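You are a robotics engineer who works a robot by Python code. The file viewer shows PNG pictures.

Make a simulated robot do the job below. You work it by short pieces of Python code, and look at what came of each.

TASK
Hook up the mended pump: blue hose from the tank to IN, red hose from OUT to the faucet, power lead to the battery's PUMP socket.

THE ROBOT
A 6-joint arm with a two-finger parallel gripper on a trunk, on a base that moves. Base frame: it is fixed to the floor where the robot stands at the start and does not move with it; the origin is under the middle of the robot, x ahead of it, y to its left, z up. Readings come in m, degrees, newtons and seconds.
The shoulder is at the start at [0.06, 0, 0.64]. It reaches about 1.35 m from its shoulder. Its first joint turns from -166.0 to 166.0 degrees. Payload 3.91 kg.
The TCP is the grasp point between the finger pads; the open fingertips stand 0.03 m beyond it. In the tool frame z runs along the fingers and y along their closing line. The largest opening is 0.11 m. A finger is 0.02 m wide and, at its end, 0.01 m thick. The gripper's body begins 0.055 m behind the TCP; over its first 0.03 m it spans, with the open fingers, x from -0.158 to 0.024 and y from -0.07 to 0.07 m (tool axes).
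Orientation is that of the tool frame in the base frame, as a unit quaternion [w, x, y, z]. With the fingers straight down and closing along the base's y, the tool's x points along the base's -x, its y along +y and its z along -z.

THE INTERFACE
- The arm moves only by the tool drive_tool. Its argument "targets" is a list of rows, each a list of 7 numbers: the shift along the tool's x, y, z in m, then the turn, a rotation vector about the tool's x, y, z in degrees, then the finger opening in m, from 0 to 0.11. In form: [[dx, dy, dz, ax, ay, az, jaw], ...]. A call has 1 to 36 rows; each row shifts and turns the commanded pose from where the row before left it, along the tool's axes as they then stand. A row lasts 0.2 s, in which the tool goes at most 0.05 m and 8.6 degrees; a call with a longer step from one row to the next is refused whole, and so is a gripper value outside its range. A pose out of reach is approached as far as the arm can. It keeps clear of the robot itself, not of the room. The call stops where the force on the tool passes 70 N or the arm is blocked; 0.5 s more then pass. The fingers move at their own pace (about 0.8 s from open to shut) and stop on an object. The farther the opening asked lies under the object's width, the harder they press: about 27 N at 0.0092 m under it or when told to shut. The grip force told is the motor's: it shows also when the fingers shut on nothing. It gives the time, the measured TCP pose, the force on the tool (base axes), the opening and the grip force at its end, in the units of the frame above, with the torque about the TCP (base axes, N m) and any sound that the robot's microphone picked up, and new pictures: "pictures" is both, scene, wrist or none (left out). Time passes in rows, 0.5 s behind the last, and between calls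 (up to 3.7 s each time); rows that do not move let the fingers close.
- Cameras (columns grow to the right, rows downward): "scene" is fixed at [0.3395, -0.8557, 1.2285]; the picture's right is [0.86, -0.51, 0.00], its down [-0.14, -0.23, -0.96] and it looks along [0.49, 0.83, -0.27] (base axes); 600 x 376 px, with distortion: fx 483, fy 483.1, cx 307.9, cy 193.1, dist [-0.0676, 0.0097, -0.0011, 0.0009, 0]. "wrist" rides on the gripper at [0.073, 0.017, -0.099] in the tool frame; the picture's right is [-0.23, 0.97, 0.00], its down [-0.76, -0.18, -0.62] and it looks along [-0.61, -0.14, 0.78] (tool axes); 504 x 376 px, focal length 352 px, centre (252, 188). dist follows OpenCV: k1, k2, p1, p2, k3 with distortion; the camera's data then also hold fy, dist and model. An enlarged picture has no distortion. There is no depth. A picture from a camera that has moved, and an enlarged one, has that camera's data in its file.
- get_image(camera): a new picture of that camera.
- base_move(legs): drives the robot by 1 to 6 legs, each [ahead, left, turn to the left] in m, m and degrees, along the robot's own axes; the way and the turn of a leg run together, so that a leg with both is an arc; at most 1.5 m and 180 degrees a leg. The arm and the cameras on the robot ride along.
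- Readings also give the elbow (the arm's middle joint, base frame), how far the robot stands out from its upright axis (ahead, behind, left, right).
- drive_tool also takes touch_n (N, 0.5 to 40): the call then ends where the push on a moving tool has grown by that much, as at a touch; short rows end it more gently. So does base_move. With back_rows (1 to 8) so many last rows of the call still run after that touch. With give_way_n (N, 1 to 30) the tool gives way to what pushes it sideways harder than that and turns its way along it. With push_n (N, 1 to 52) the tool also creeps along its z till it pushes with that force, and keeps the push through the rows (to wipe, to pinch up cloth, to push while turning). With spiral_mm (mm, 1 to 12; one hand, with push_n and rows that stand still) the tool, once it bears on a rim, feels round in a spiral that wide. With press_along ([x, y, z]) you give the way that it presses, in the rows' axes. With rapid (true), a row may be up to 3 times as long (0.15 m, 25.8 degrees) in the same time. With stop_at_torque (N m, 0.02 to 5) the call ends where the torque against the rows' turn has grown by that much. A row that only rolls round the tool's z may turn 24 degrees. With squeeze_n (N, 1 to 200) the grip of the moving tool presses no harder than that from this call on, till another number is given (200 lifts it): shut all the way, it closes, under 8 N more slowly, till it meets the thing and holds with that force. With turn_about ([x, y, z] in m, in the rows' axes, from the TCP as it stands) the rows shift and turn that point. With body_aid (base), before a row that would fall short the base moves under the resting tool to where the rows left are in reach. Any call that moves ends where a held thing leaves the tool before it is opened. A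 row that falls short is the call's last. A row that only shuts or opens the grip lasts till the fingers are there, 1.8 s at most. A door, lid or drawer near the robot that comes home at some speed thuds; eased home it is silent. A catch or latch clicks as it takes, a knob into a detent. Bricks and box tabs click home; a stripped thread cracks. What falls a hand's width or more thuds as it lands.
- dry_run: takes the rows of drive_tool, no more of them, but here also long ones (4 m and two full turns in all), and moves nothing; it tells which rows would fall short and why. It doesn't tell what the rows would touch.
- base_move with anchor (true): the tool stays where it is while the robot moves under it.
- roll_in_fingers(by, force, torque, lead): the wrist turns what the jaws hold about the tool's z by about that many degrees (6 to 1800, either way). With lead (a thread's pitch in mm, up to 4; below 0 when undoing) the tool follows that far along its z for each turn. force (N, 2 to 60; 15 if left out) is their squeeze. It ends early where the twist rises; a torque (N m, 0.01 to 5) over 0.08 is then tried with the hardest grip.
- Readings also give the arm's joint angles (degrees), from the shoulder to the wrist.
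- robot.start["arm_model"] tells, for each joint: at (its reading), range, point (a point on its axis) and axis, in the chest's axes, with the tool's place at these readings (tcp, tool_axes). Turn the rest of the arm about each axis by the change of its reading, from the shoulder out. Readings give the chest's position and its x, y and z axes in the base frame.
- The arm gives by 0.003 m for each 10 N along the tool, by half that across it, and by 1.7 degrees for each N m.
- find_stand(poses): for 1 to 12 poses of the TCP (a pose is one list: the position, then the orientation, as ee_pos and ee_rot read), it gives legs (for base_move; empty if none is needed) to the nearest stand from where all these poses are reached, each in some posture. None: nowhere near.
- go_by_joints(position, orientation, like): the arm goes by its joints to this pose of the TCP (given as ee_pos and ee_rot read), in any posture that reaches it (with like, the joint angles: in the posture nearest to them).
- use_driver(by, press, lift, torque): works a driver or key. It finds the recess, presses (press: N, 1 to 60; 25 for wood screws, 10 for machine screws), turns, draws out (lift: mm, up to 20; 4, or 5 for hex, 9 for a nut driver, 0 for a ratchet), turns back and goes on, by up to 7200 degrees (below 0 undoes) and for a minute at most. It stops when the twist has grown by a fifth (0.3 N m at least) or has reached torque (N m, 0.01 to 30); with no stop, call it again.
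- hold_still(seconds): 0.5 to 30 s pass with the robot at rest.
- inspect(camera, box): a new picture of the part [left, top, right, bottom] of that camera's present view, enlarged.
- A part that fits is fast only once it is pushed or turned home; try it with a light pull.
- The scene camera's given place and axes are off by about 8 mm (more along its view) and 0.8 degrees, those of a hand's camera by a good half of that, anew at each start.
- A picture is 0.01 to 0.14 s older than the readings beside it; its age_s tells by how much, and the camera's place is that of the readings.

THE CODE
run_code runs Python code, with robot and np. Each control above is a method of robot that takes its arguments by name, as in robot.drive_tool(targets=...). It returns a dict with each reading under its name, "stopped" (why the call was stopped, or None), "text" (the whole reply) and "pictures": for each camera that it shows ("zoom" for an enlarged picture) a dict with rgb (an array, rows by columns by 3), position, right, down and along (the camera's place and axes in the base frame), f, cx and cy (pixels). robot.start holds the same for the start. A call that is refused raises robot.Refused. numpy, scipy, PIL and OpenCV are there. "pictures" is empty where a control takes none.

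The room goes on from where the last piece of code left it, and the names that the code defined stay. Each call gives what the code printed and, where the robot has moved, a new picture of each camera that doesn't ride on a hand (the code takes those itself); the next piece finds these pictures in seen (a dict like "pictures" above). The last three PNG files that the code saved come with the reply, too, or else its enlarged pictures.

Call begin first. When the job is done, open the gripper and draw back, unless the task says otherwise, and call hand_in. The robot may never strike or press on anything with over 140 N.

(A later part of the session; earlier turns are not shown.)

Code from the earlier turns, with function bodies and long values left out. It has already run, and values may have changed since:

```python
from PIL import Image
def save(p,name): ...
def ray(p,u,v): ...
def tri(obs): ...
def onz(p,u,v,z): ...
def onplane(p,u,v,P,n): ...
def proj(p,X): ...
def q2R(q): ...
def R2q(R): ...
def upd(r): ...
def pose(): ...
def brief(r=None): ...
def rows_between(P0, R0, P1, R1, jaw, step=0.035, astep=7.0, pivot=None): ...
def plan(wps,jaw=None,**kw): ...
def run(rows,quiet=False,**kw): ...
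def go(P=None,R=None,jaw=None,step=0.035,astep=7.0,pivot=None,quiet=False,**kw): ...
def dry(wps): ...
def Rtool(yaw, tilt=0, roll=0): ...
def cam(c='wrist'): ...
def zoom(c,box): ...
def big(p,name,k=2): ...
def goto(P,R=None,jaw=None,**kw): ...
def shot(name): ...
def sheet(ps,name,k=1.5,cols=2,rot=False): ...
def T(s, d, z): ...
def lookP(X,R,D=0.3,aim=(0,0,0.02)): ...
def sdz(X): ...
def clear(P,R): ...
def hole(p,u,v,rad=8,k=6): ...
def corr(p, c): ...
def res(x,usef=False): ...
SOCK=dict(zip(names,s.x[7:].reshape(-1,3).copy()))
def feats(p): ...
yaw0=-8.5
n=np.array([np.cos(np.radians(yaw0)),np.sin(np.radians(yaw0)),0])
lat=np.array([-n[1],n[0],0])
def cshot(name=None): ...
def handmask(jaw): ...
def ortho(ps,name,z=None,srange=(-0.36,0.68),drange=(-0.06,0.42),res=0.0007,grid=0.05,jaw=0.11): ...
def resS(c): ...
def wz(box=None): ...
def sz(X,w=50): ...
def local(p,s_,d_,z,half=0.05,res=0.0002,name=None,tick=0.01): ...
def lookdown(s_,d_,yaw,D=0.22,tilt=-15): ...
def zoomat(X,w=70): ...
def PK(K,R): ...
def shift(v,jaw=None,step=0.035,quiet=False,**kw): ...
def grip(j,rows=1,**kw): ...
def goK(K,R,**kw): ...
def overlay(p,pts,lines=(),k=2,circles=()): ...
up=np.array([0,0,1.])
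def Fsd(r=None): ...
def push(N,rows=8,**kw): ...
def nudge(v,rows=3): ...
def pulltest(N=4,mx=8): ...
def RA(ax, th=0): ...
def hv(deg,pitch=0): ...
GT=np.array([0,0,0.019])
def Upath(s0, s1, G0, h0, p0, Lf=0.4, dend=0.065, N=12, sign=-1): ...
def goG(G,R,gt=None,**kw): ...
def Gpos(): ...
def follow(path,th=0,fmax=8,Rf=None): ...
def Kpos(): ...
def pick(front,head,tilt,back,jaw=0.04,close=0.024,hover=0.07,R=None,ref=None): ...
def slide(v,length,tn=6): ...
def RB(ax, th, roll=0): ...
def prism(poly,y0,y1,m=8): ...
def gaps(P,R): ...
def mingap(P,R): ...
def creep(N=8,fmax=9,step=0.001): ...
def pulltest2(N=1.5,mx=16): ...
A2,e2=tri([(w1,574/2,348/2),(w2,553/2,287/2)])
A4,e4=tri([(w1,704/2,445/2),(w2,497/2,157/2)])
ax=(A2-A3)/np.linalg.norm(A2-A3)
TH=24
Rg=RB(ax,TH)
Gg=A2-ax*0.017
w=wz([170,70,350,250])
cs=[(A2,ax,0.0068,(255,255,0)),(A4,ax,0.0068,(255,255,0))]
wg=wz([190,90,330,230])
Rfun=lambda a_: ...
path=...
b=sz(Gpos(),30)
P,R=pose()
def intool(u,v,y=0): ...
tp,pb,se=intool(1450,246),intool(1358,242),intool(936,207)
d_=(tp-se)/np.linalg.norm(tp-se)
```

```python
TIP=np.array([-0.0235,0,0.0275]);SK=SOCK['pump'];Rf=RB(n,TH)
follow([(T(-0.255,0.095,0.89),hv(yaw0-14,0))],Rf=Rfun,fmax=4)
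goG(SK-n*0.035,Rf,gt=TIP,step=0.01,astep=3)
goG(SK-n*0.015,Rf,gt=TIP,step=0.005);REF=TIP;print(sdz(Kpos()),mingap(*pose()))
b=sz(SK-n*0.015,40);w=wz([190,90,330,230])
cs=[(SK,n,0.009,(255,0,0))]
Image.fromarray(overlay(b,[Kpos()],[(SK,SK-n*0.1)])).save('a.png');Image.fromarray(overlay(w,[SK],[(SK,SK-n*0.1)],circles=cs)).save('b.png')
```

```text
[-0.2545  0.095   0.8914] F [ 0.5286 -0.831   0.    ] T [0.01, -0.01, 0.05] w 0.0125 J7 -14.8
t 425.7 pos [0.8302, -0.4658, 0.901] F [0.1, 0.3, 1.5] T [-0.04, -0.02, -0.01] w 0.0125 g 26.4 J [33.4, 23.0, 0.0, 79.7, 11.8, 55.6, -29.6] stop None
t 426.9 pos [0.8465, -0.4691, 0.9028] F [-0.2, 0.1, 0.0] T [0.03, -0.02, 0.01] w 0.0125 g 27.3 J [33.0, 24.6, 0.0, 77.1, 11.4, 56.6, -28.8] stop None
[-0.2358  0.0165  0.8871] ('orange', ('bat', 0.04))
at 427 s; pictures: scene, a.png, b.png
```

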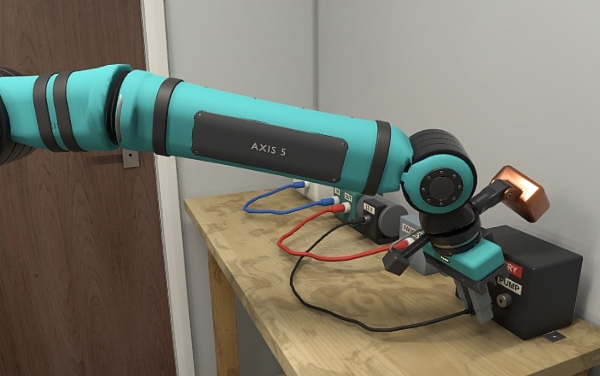

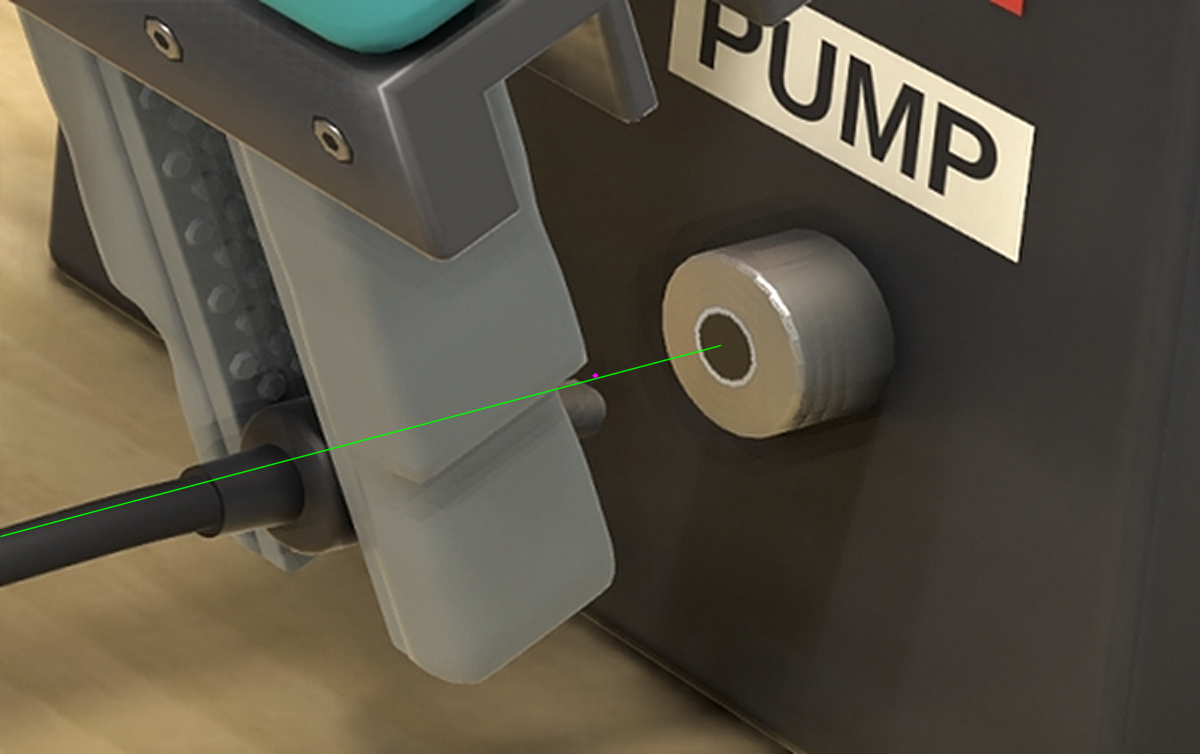

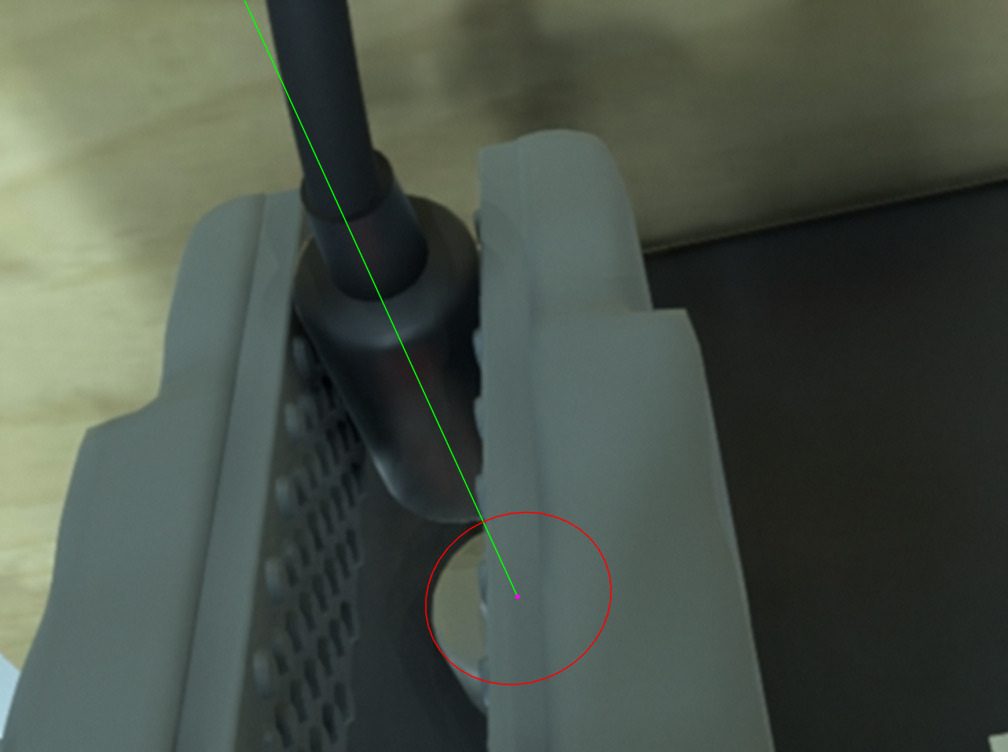

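```python
rear,e=tri([(w,387/2,268/2),(b,297/2,475/2)]);sl,e1=tri([(w,345/2,183/2),(b,200/2,502/2)]);h_,e2=tri([(w,523/2,604/2),(b,725/2,347/2)])
print(sdz(rear),e,sdz(sl),e1,sdz(h_),e2)
pin=onplane(b,585/2,408/2,rear,lat);hh=onplane(b,725/2,347/2,h_,lat);print(sdz(pin),sdz(hh))
d=sdz(hh)-sdz(pin);print(d)
```

```text
[-0.2347  0.0517  0.8839] [0.0002, 0.0002] [-0.2348  0.063   0.8842] [0.0002, 0.0002] [-0.2351 -0.0008  0.8863] [0.0004, 0.0004]
[-0.2347  0.0162  0.883 ] [-0.2351 -0.0007  0.8859]
[-0.0004 -0.0169  0.0029]
at 427 s; pictures: none, as the robot has not moved
```

```python
shift(-lat*0.0003+up*0.0028+n*0.012,step=0.003,touch_n=5);print(sdz(Kpos()))
b=sz(SK-n*0.015,40);w=wz([190,90,330,230])
Image.fromarray(overlay(b,[],[(hh,hh-n*0.1)])).save('a.png');Image.fromarray(overlay(w,[SK],[(SK,SK-n*0.1)],circles=cs)).save('b.png')
```

```text
t 428.5 pos [0.8592, -0.4723, 0.9046] F [0.3, 0.0, 0.2] T [-0.03, 0.01, 0.03] w 0.0125 g 26.8 J [32.7, 25.8, 0.0, 74.9, 11.2, 57.5, -28.3] stop None
[-0.2371  0.0034  0.8889]
at 429 s; pictures: scene, a.png, b.png
```

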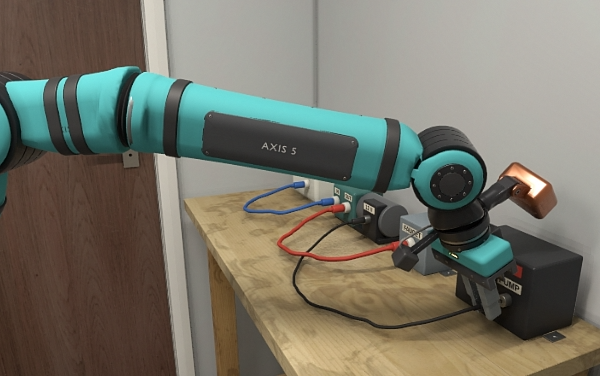

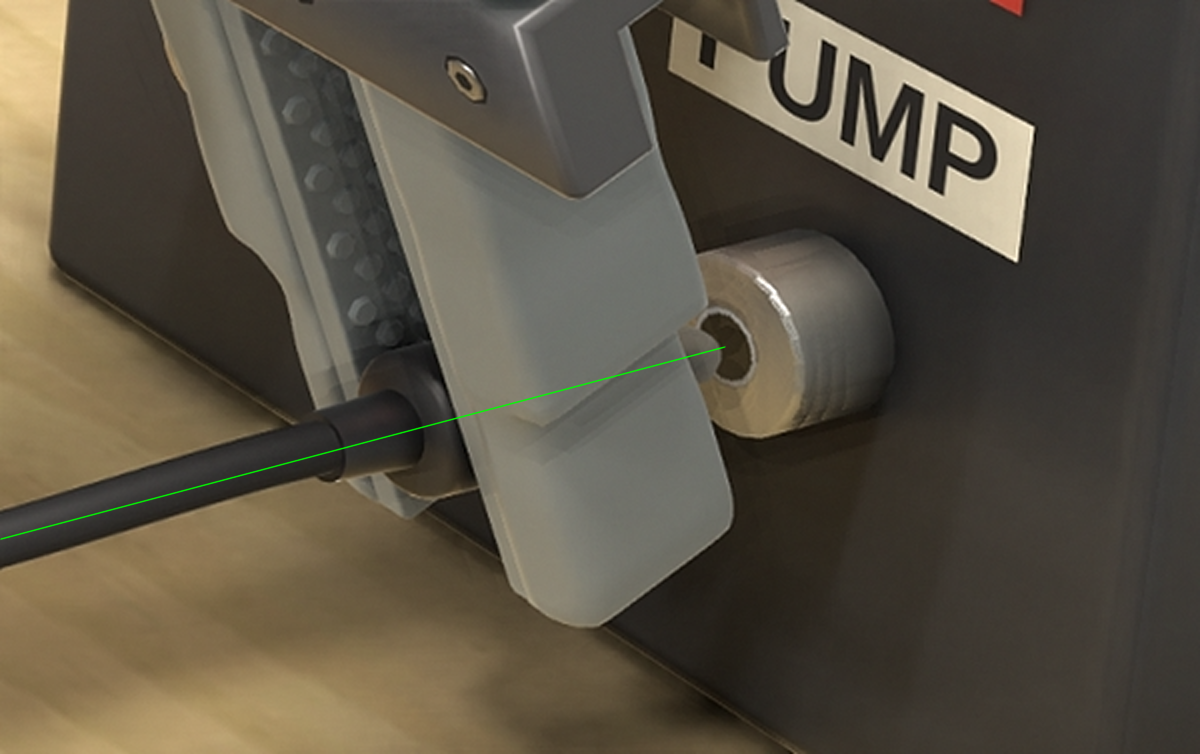

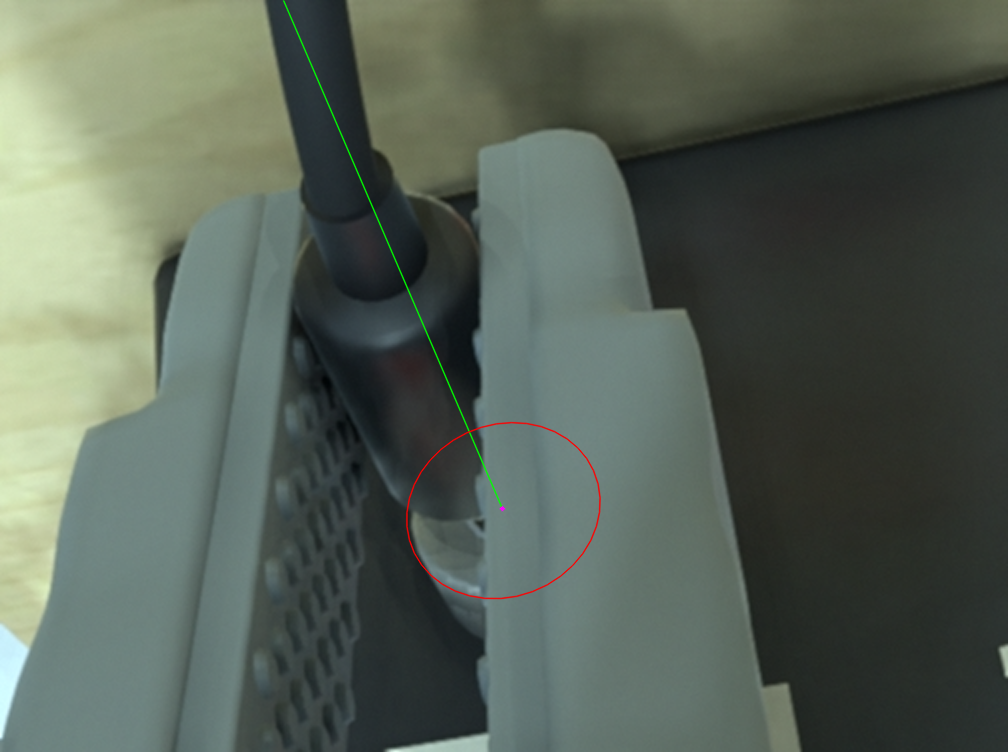

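```python
nudge(lat*0.0009-up*0.0005)
creep(9,fmax=7)
b=sz(SK-n*0.015,40);w=wz([190,90,330,230])
Image.fromarray(overlay(b,[],[(hh,hh-n*0.1)])).save('a.png')
```

```text
K [-0.2359  0.0042  0.8886] F [-0.0301  0.0663 -0.1   ] [] None
K [-0.2359  0.0029  0.8877] F [ 0.2867 -0.1594  0.14  ] [] None
K [-0.236   0.0029  0.8877] F [ 0.0371 -0.045   0.16  ] [] None
K [-0.2365  0.0025  0.8894] F [ 0.2343 -0.147  -0.02  ] [] None
K [-0.2361  0.0013  0.888 ] F [ 0.0258  0.1656 -0.13  ] [] None
K [-0.2366 -0.0009  0.8887] F [0.518  0.5931 0.36  ] [] None
K [-0.2366 -0.0011  0.8887] F [-0.312   1.0049 -0.18  ] [] None
K [-0.2361 -0.001   0.8875] F [-0.71    1.9768 -0.98  ] [] None
K [-0.2358 -0.0016  0.8878] F [-2.6335  3.752  -0.32  ] [] None
K [-0.2364 -0.0032  0.8888] F [-1.5075  4.81   -0.82  ] [] None
at 438 s; pictures: scene, a.png
```

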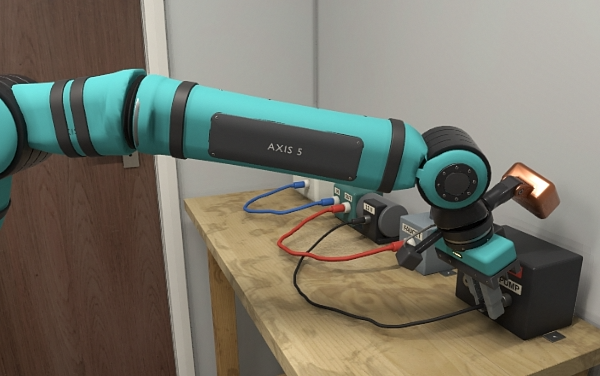

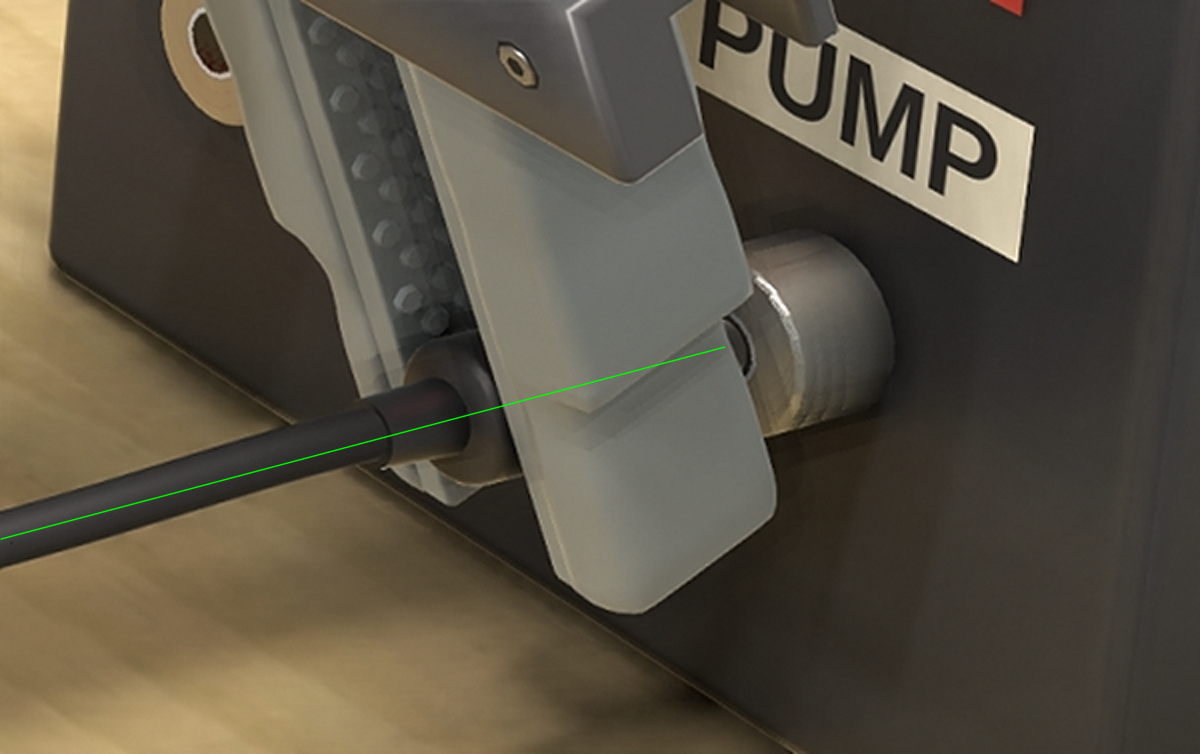

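```python
creep(3,fmax=8)
r=push(18)
b=sz(SK-n*0.015,40);w=wz([190,90,330,230]);sheet([b,w],'a.png',1.3)
```

```text
K [-0.2363 -0.0039  0.8878] F [ 0.2803  6.3107 -0.2   ] [] None
K [-0.2355 -0.0042  0.8881] F [-1.1444  7.9279 -0.01  ] [] None
K [-0.2356 -0.0046  0.888 ] F [-2.3939  9.7937  0.18  ] [] None
['t: 442.0', 'ft_force: [-16.5, -0.9, -1.5]', 'mean force: [-10.59, 0.13, -0.12]', 'wrist_torque: [0.01, 0.22, -0.01]', 'width: 0.0124', 'gripper_force: 27.2', 'heard: snap']
K [-0.2343 -0.0099  0.8875] F [-1.4367 10.4929 -0.12  ]
at 442 s; pictures: scene, a.png
```

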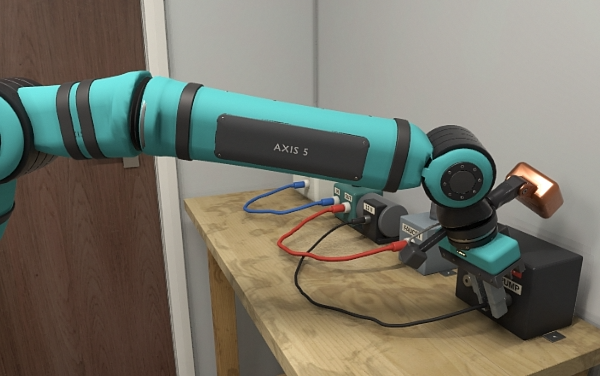

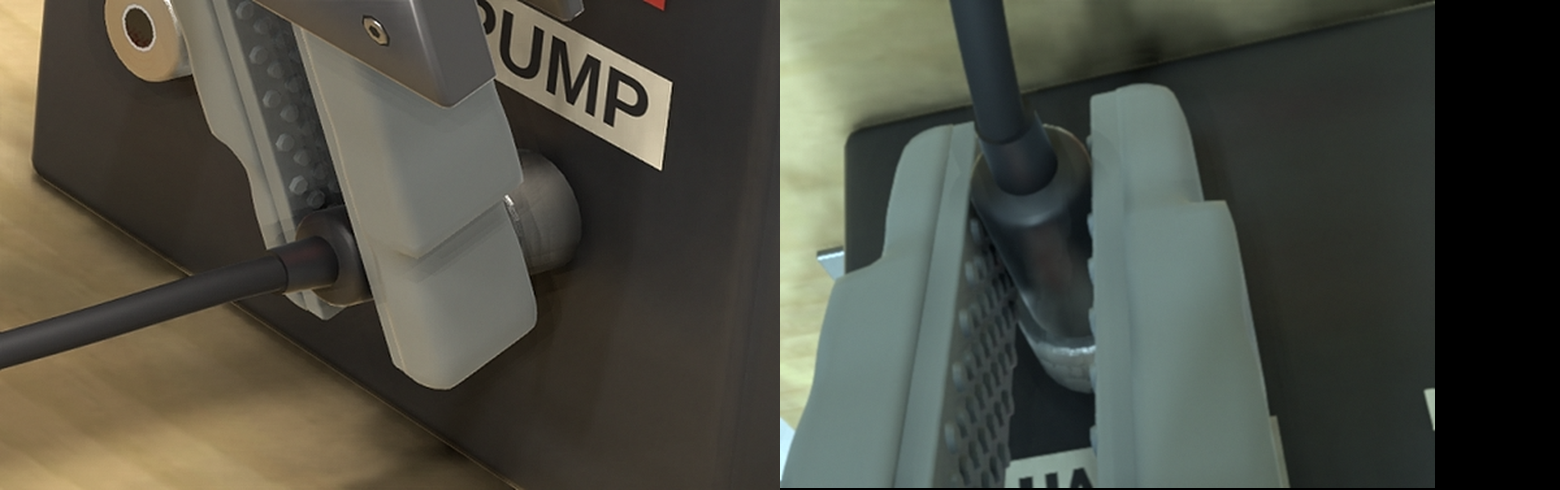

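```python
ok=pulltest2();print(ok)
if ok:
    nudge(n*0.0008);grip(0.03)
    shift(-n*0.02+up*0.05,step=0.01)
    shift(-n*0.12+up*0.08,step=0.02)
    go(T(-0.15,0.36,1.12),Rtool(yaw0,0),jaw=0.11)
    go([0.4995,-0.3225,1.19],Rtool(0,0))
    r=upd(robot.hold_still(seconds=3));print(r['text'])
    sheet([sz(SOCK[k]-n*0.015,28) for k in('tank','IN','OUT','V','fau','pump')],'a.png',1.0,3)
    big(cam('scene'),'b.png',2.5)
```

```text
K [-0.2344 -0.0099  0.8875] F [-1.5573 15.1563 -0.89  ] [] None
K [-0.2343 -0.0099  0.8874] F [-2.1899 12.1498 -0.58  ] [] None
K [-0.2343 -0.0099  0.8874] F [-3.7504  8.5192 -1.63  ] [] None
K [-0.2343 -0.0099  0.8874] F [-4.4083  7.2379 -2.2   ] [] None
K [-0.2343 -0.0099  0.8874] F [-5.6236  3.5983  0.48  ] [] None
K [-0.2343 -0.0099  0.8874] F [-4.4726  3.4063 -0.76  ] [] None
K [-0.2344 -0.0099  0.8874] F [-5.4173 -0.7591  1.17  ] [] None
K [-0.2343 -0.0098  0.8873] F [-5.8119 -4.4782  1.5   ] [] None
True
K [-0.2343 -0.0099  0.8875] F [-4.3372 -2.2356  0.83  ] [] None
t 451.1 pos [0.8738, -0.4716, 0.9044] F [0.3, 0.1, -0.2] T [-0.04, 0.0, -0.01] w 0.0296 g 0.1 J [32.2, 27.0, 0.0, 73.1, 10.7, 57.9, -27.3] stop None
t 453.0 pos [0.852, -0.4706, 0.9537] F [0.6, -0.6, 0.3] T [-0.03, -0.04, 0.0] w 0.0296 g 0.0 J [32.8, 24.7, 0.0, 71.4, 10.8, 62.1, -27.8] stop None
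t 455.0 pos [0.7326, -0.453, 1.0349] F [-1.1, -0.6, 0.1] T [-0.01, -0.01, 0.03] w 0.0296 g 0.1 J [36.8, 13.4, 0.0, 79.4, 12.1, 66.0, -31.3] stop None
t 456.9 pos [0.5517, -0.3399, 1.1205] F [-0.1, 0.2, 0.8] T [0.01, 0.0, -0.01] w 0.1097 g 0.1 J [34.7, 0.6, 0.0, 84.2, 0.1, 94.8, -25.9] stop None
t 458.0 pos [0.5036, -0.3202, 1.1876] F [0.1, -0.1, 0.4] T [-0.01, -0.03, 0.02] w 0.1097 g 0.0 J [36.0, -2.8, 0.0, 80.8, 0.1, 101.8, -36.2] stop None
t: 461.0
ee_pos: [0.5037, -0.3202, 1.1876]
ee_rot: [0.0, -0.002, 1.0, 0.0]
ft_force: [0.1, 0.7, -0.1]
mean force: [0.03, 0.0, 0.13]
wrist_torque: [-0.04, -0.02, -0.03]
width: 0.1097
gripper_force: 0.1
joint angles: [36.0, -2.8, 0.0, 80.7, 0.1, 102.0, -36.2]
elbow: [0.0744, -0.0105, 1.2352]
robot x, y, heading: [-0.005, -0.0001, 0.2]
stands out: [0.662, 0.305, 0.305, 0.39]
chest position: [0.0604, -0.0003, 0.6401]
chest axes: [[1.0, 0.0, -0.0024], [0.0, 1.0, 0.001], [0.0024, -0.001, 1.0]]
at 461 s; pictures: scene, a.png, b.png
```

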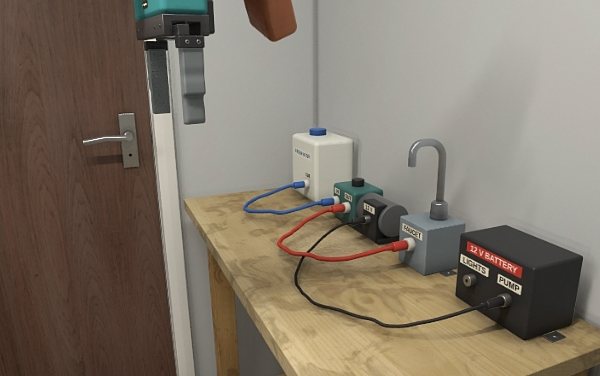

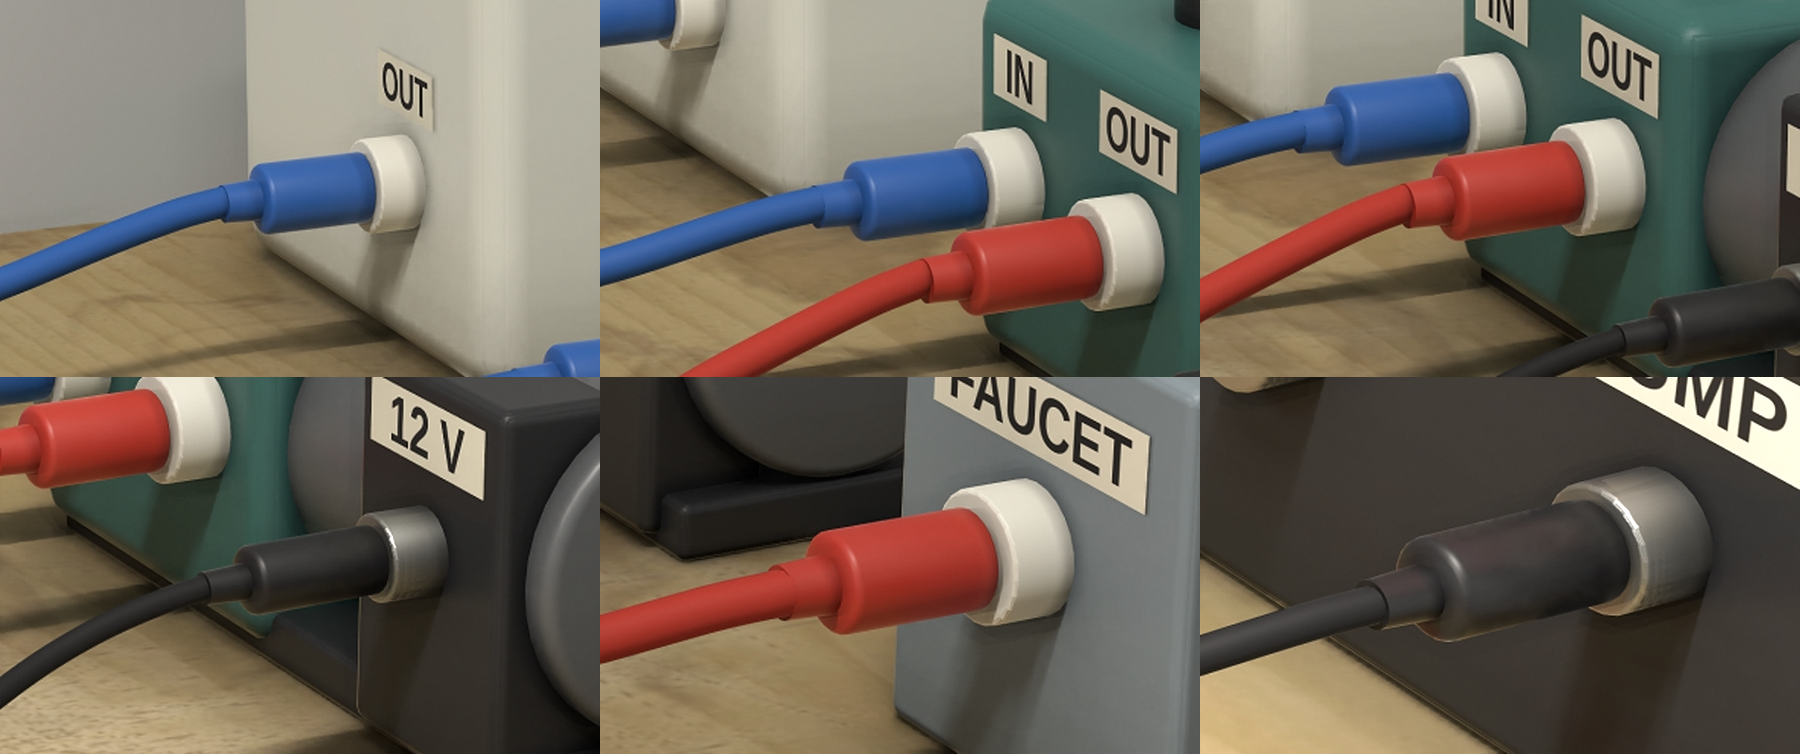

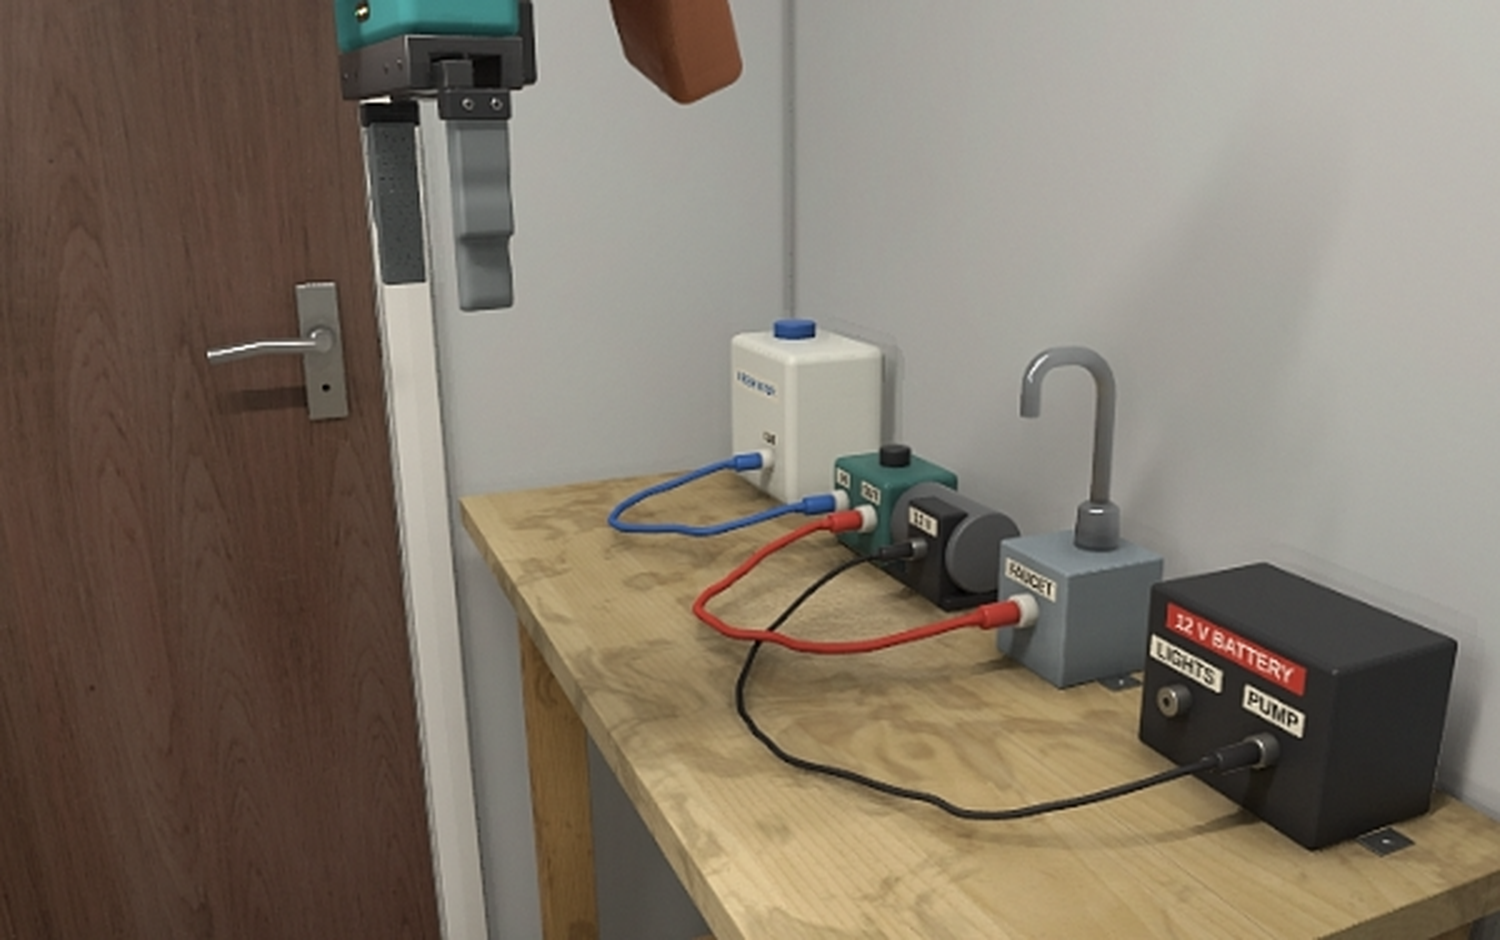

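Request:
hand_in()

```text
Handed in.
```

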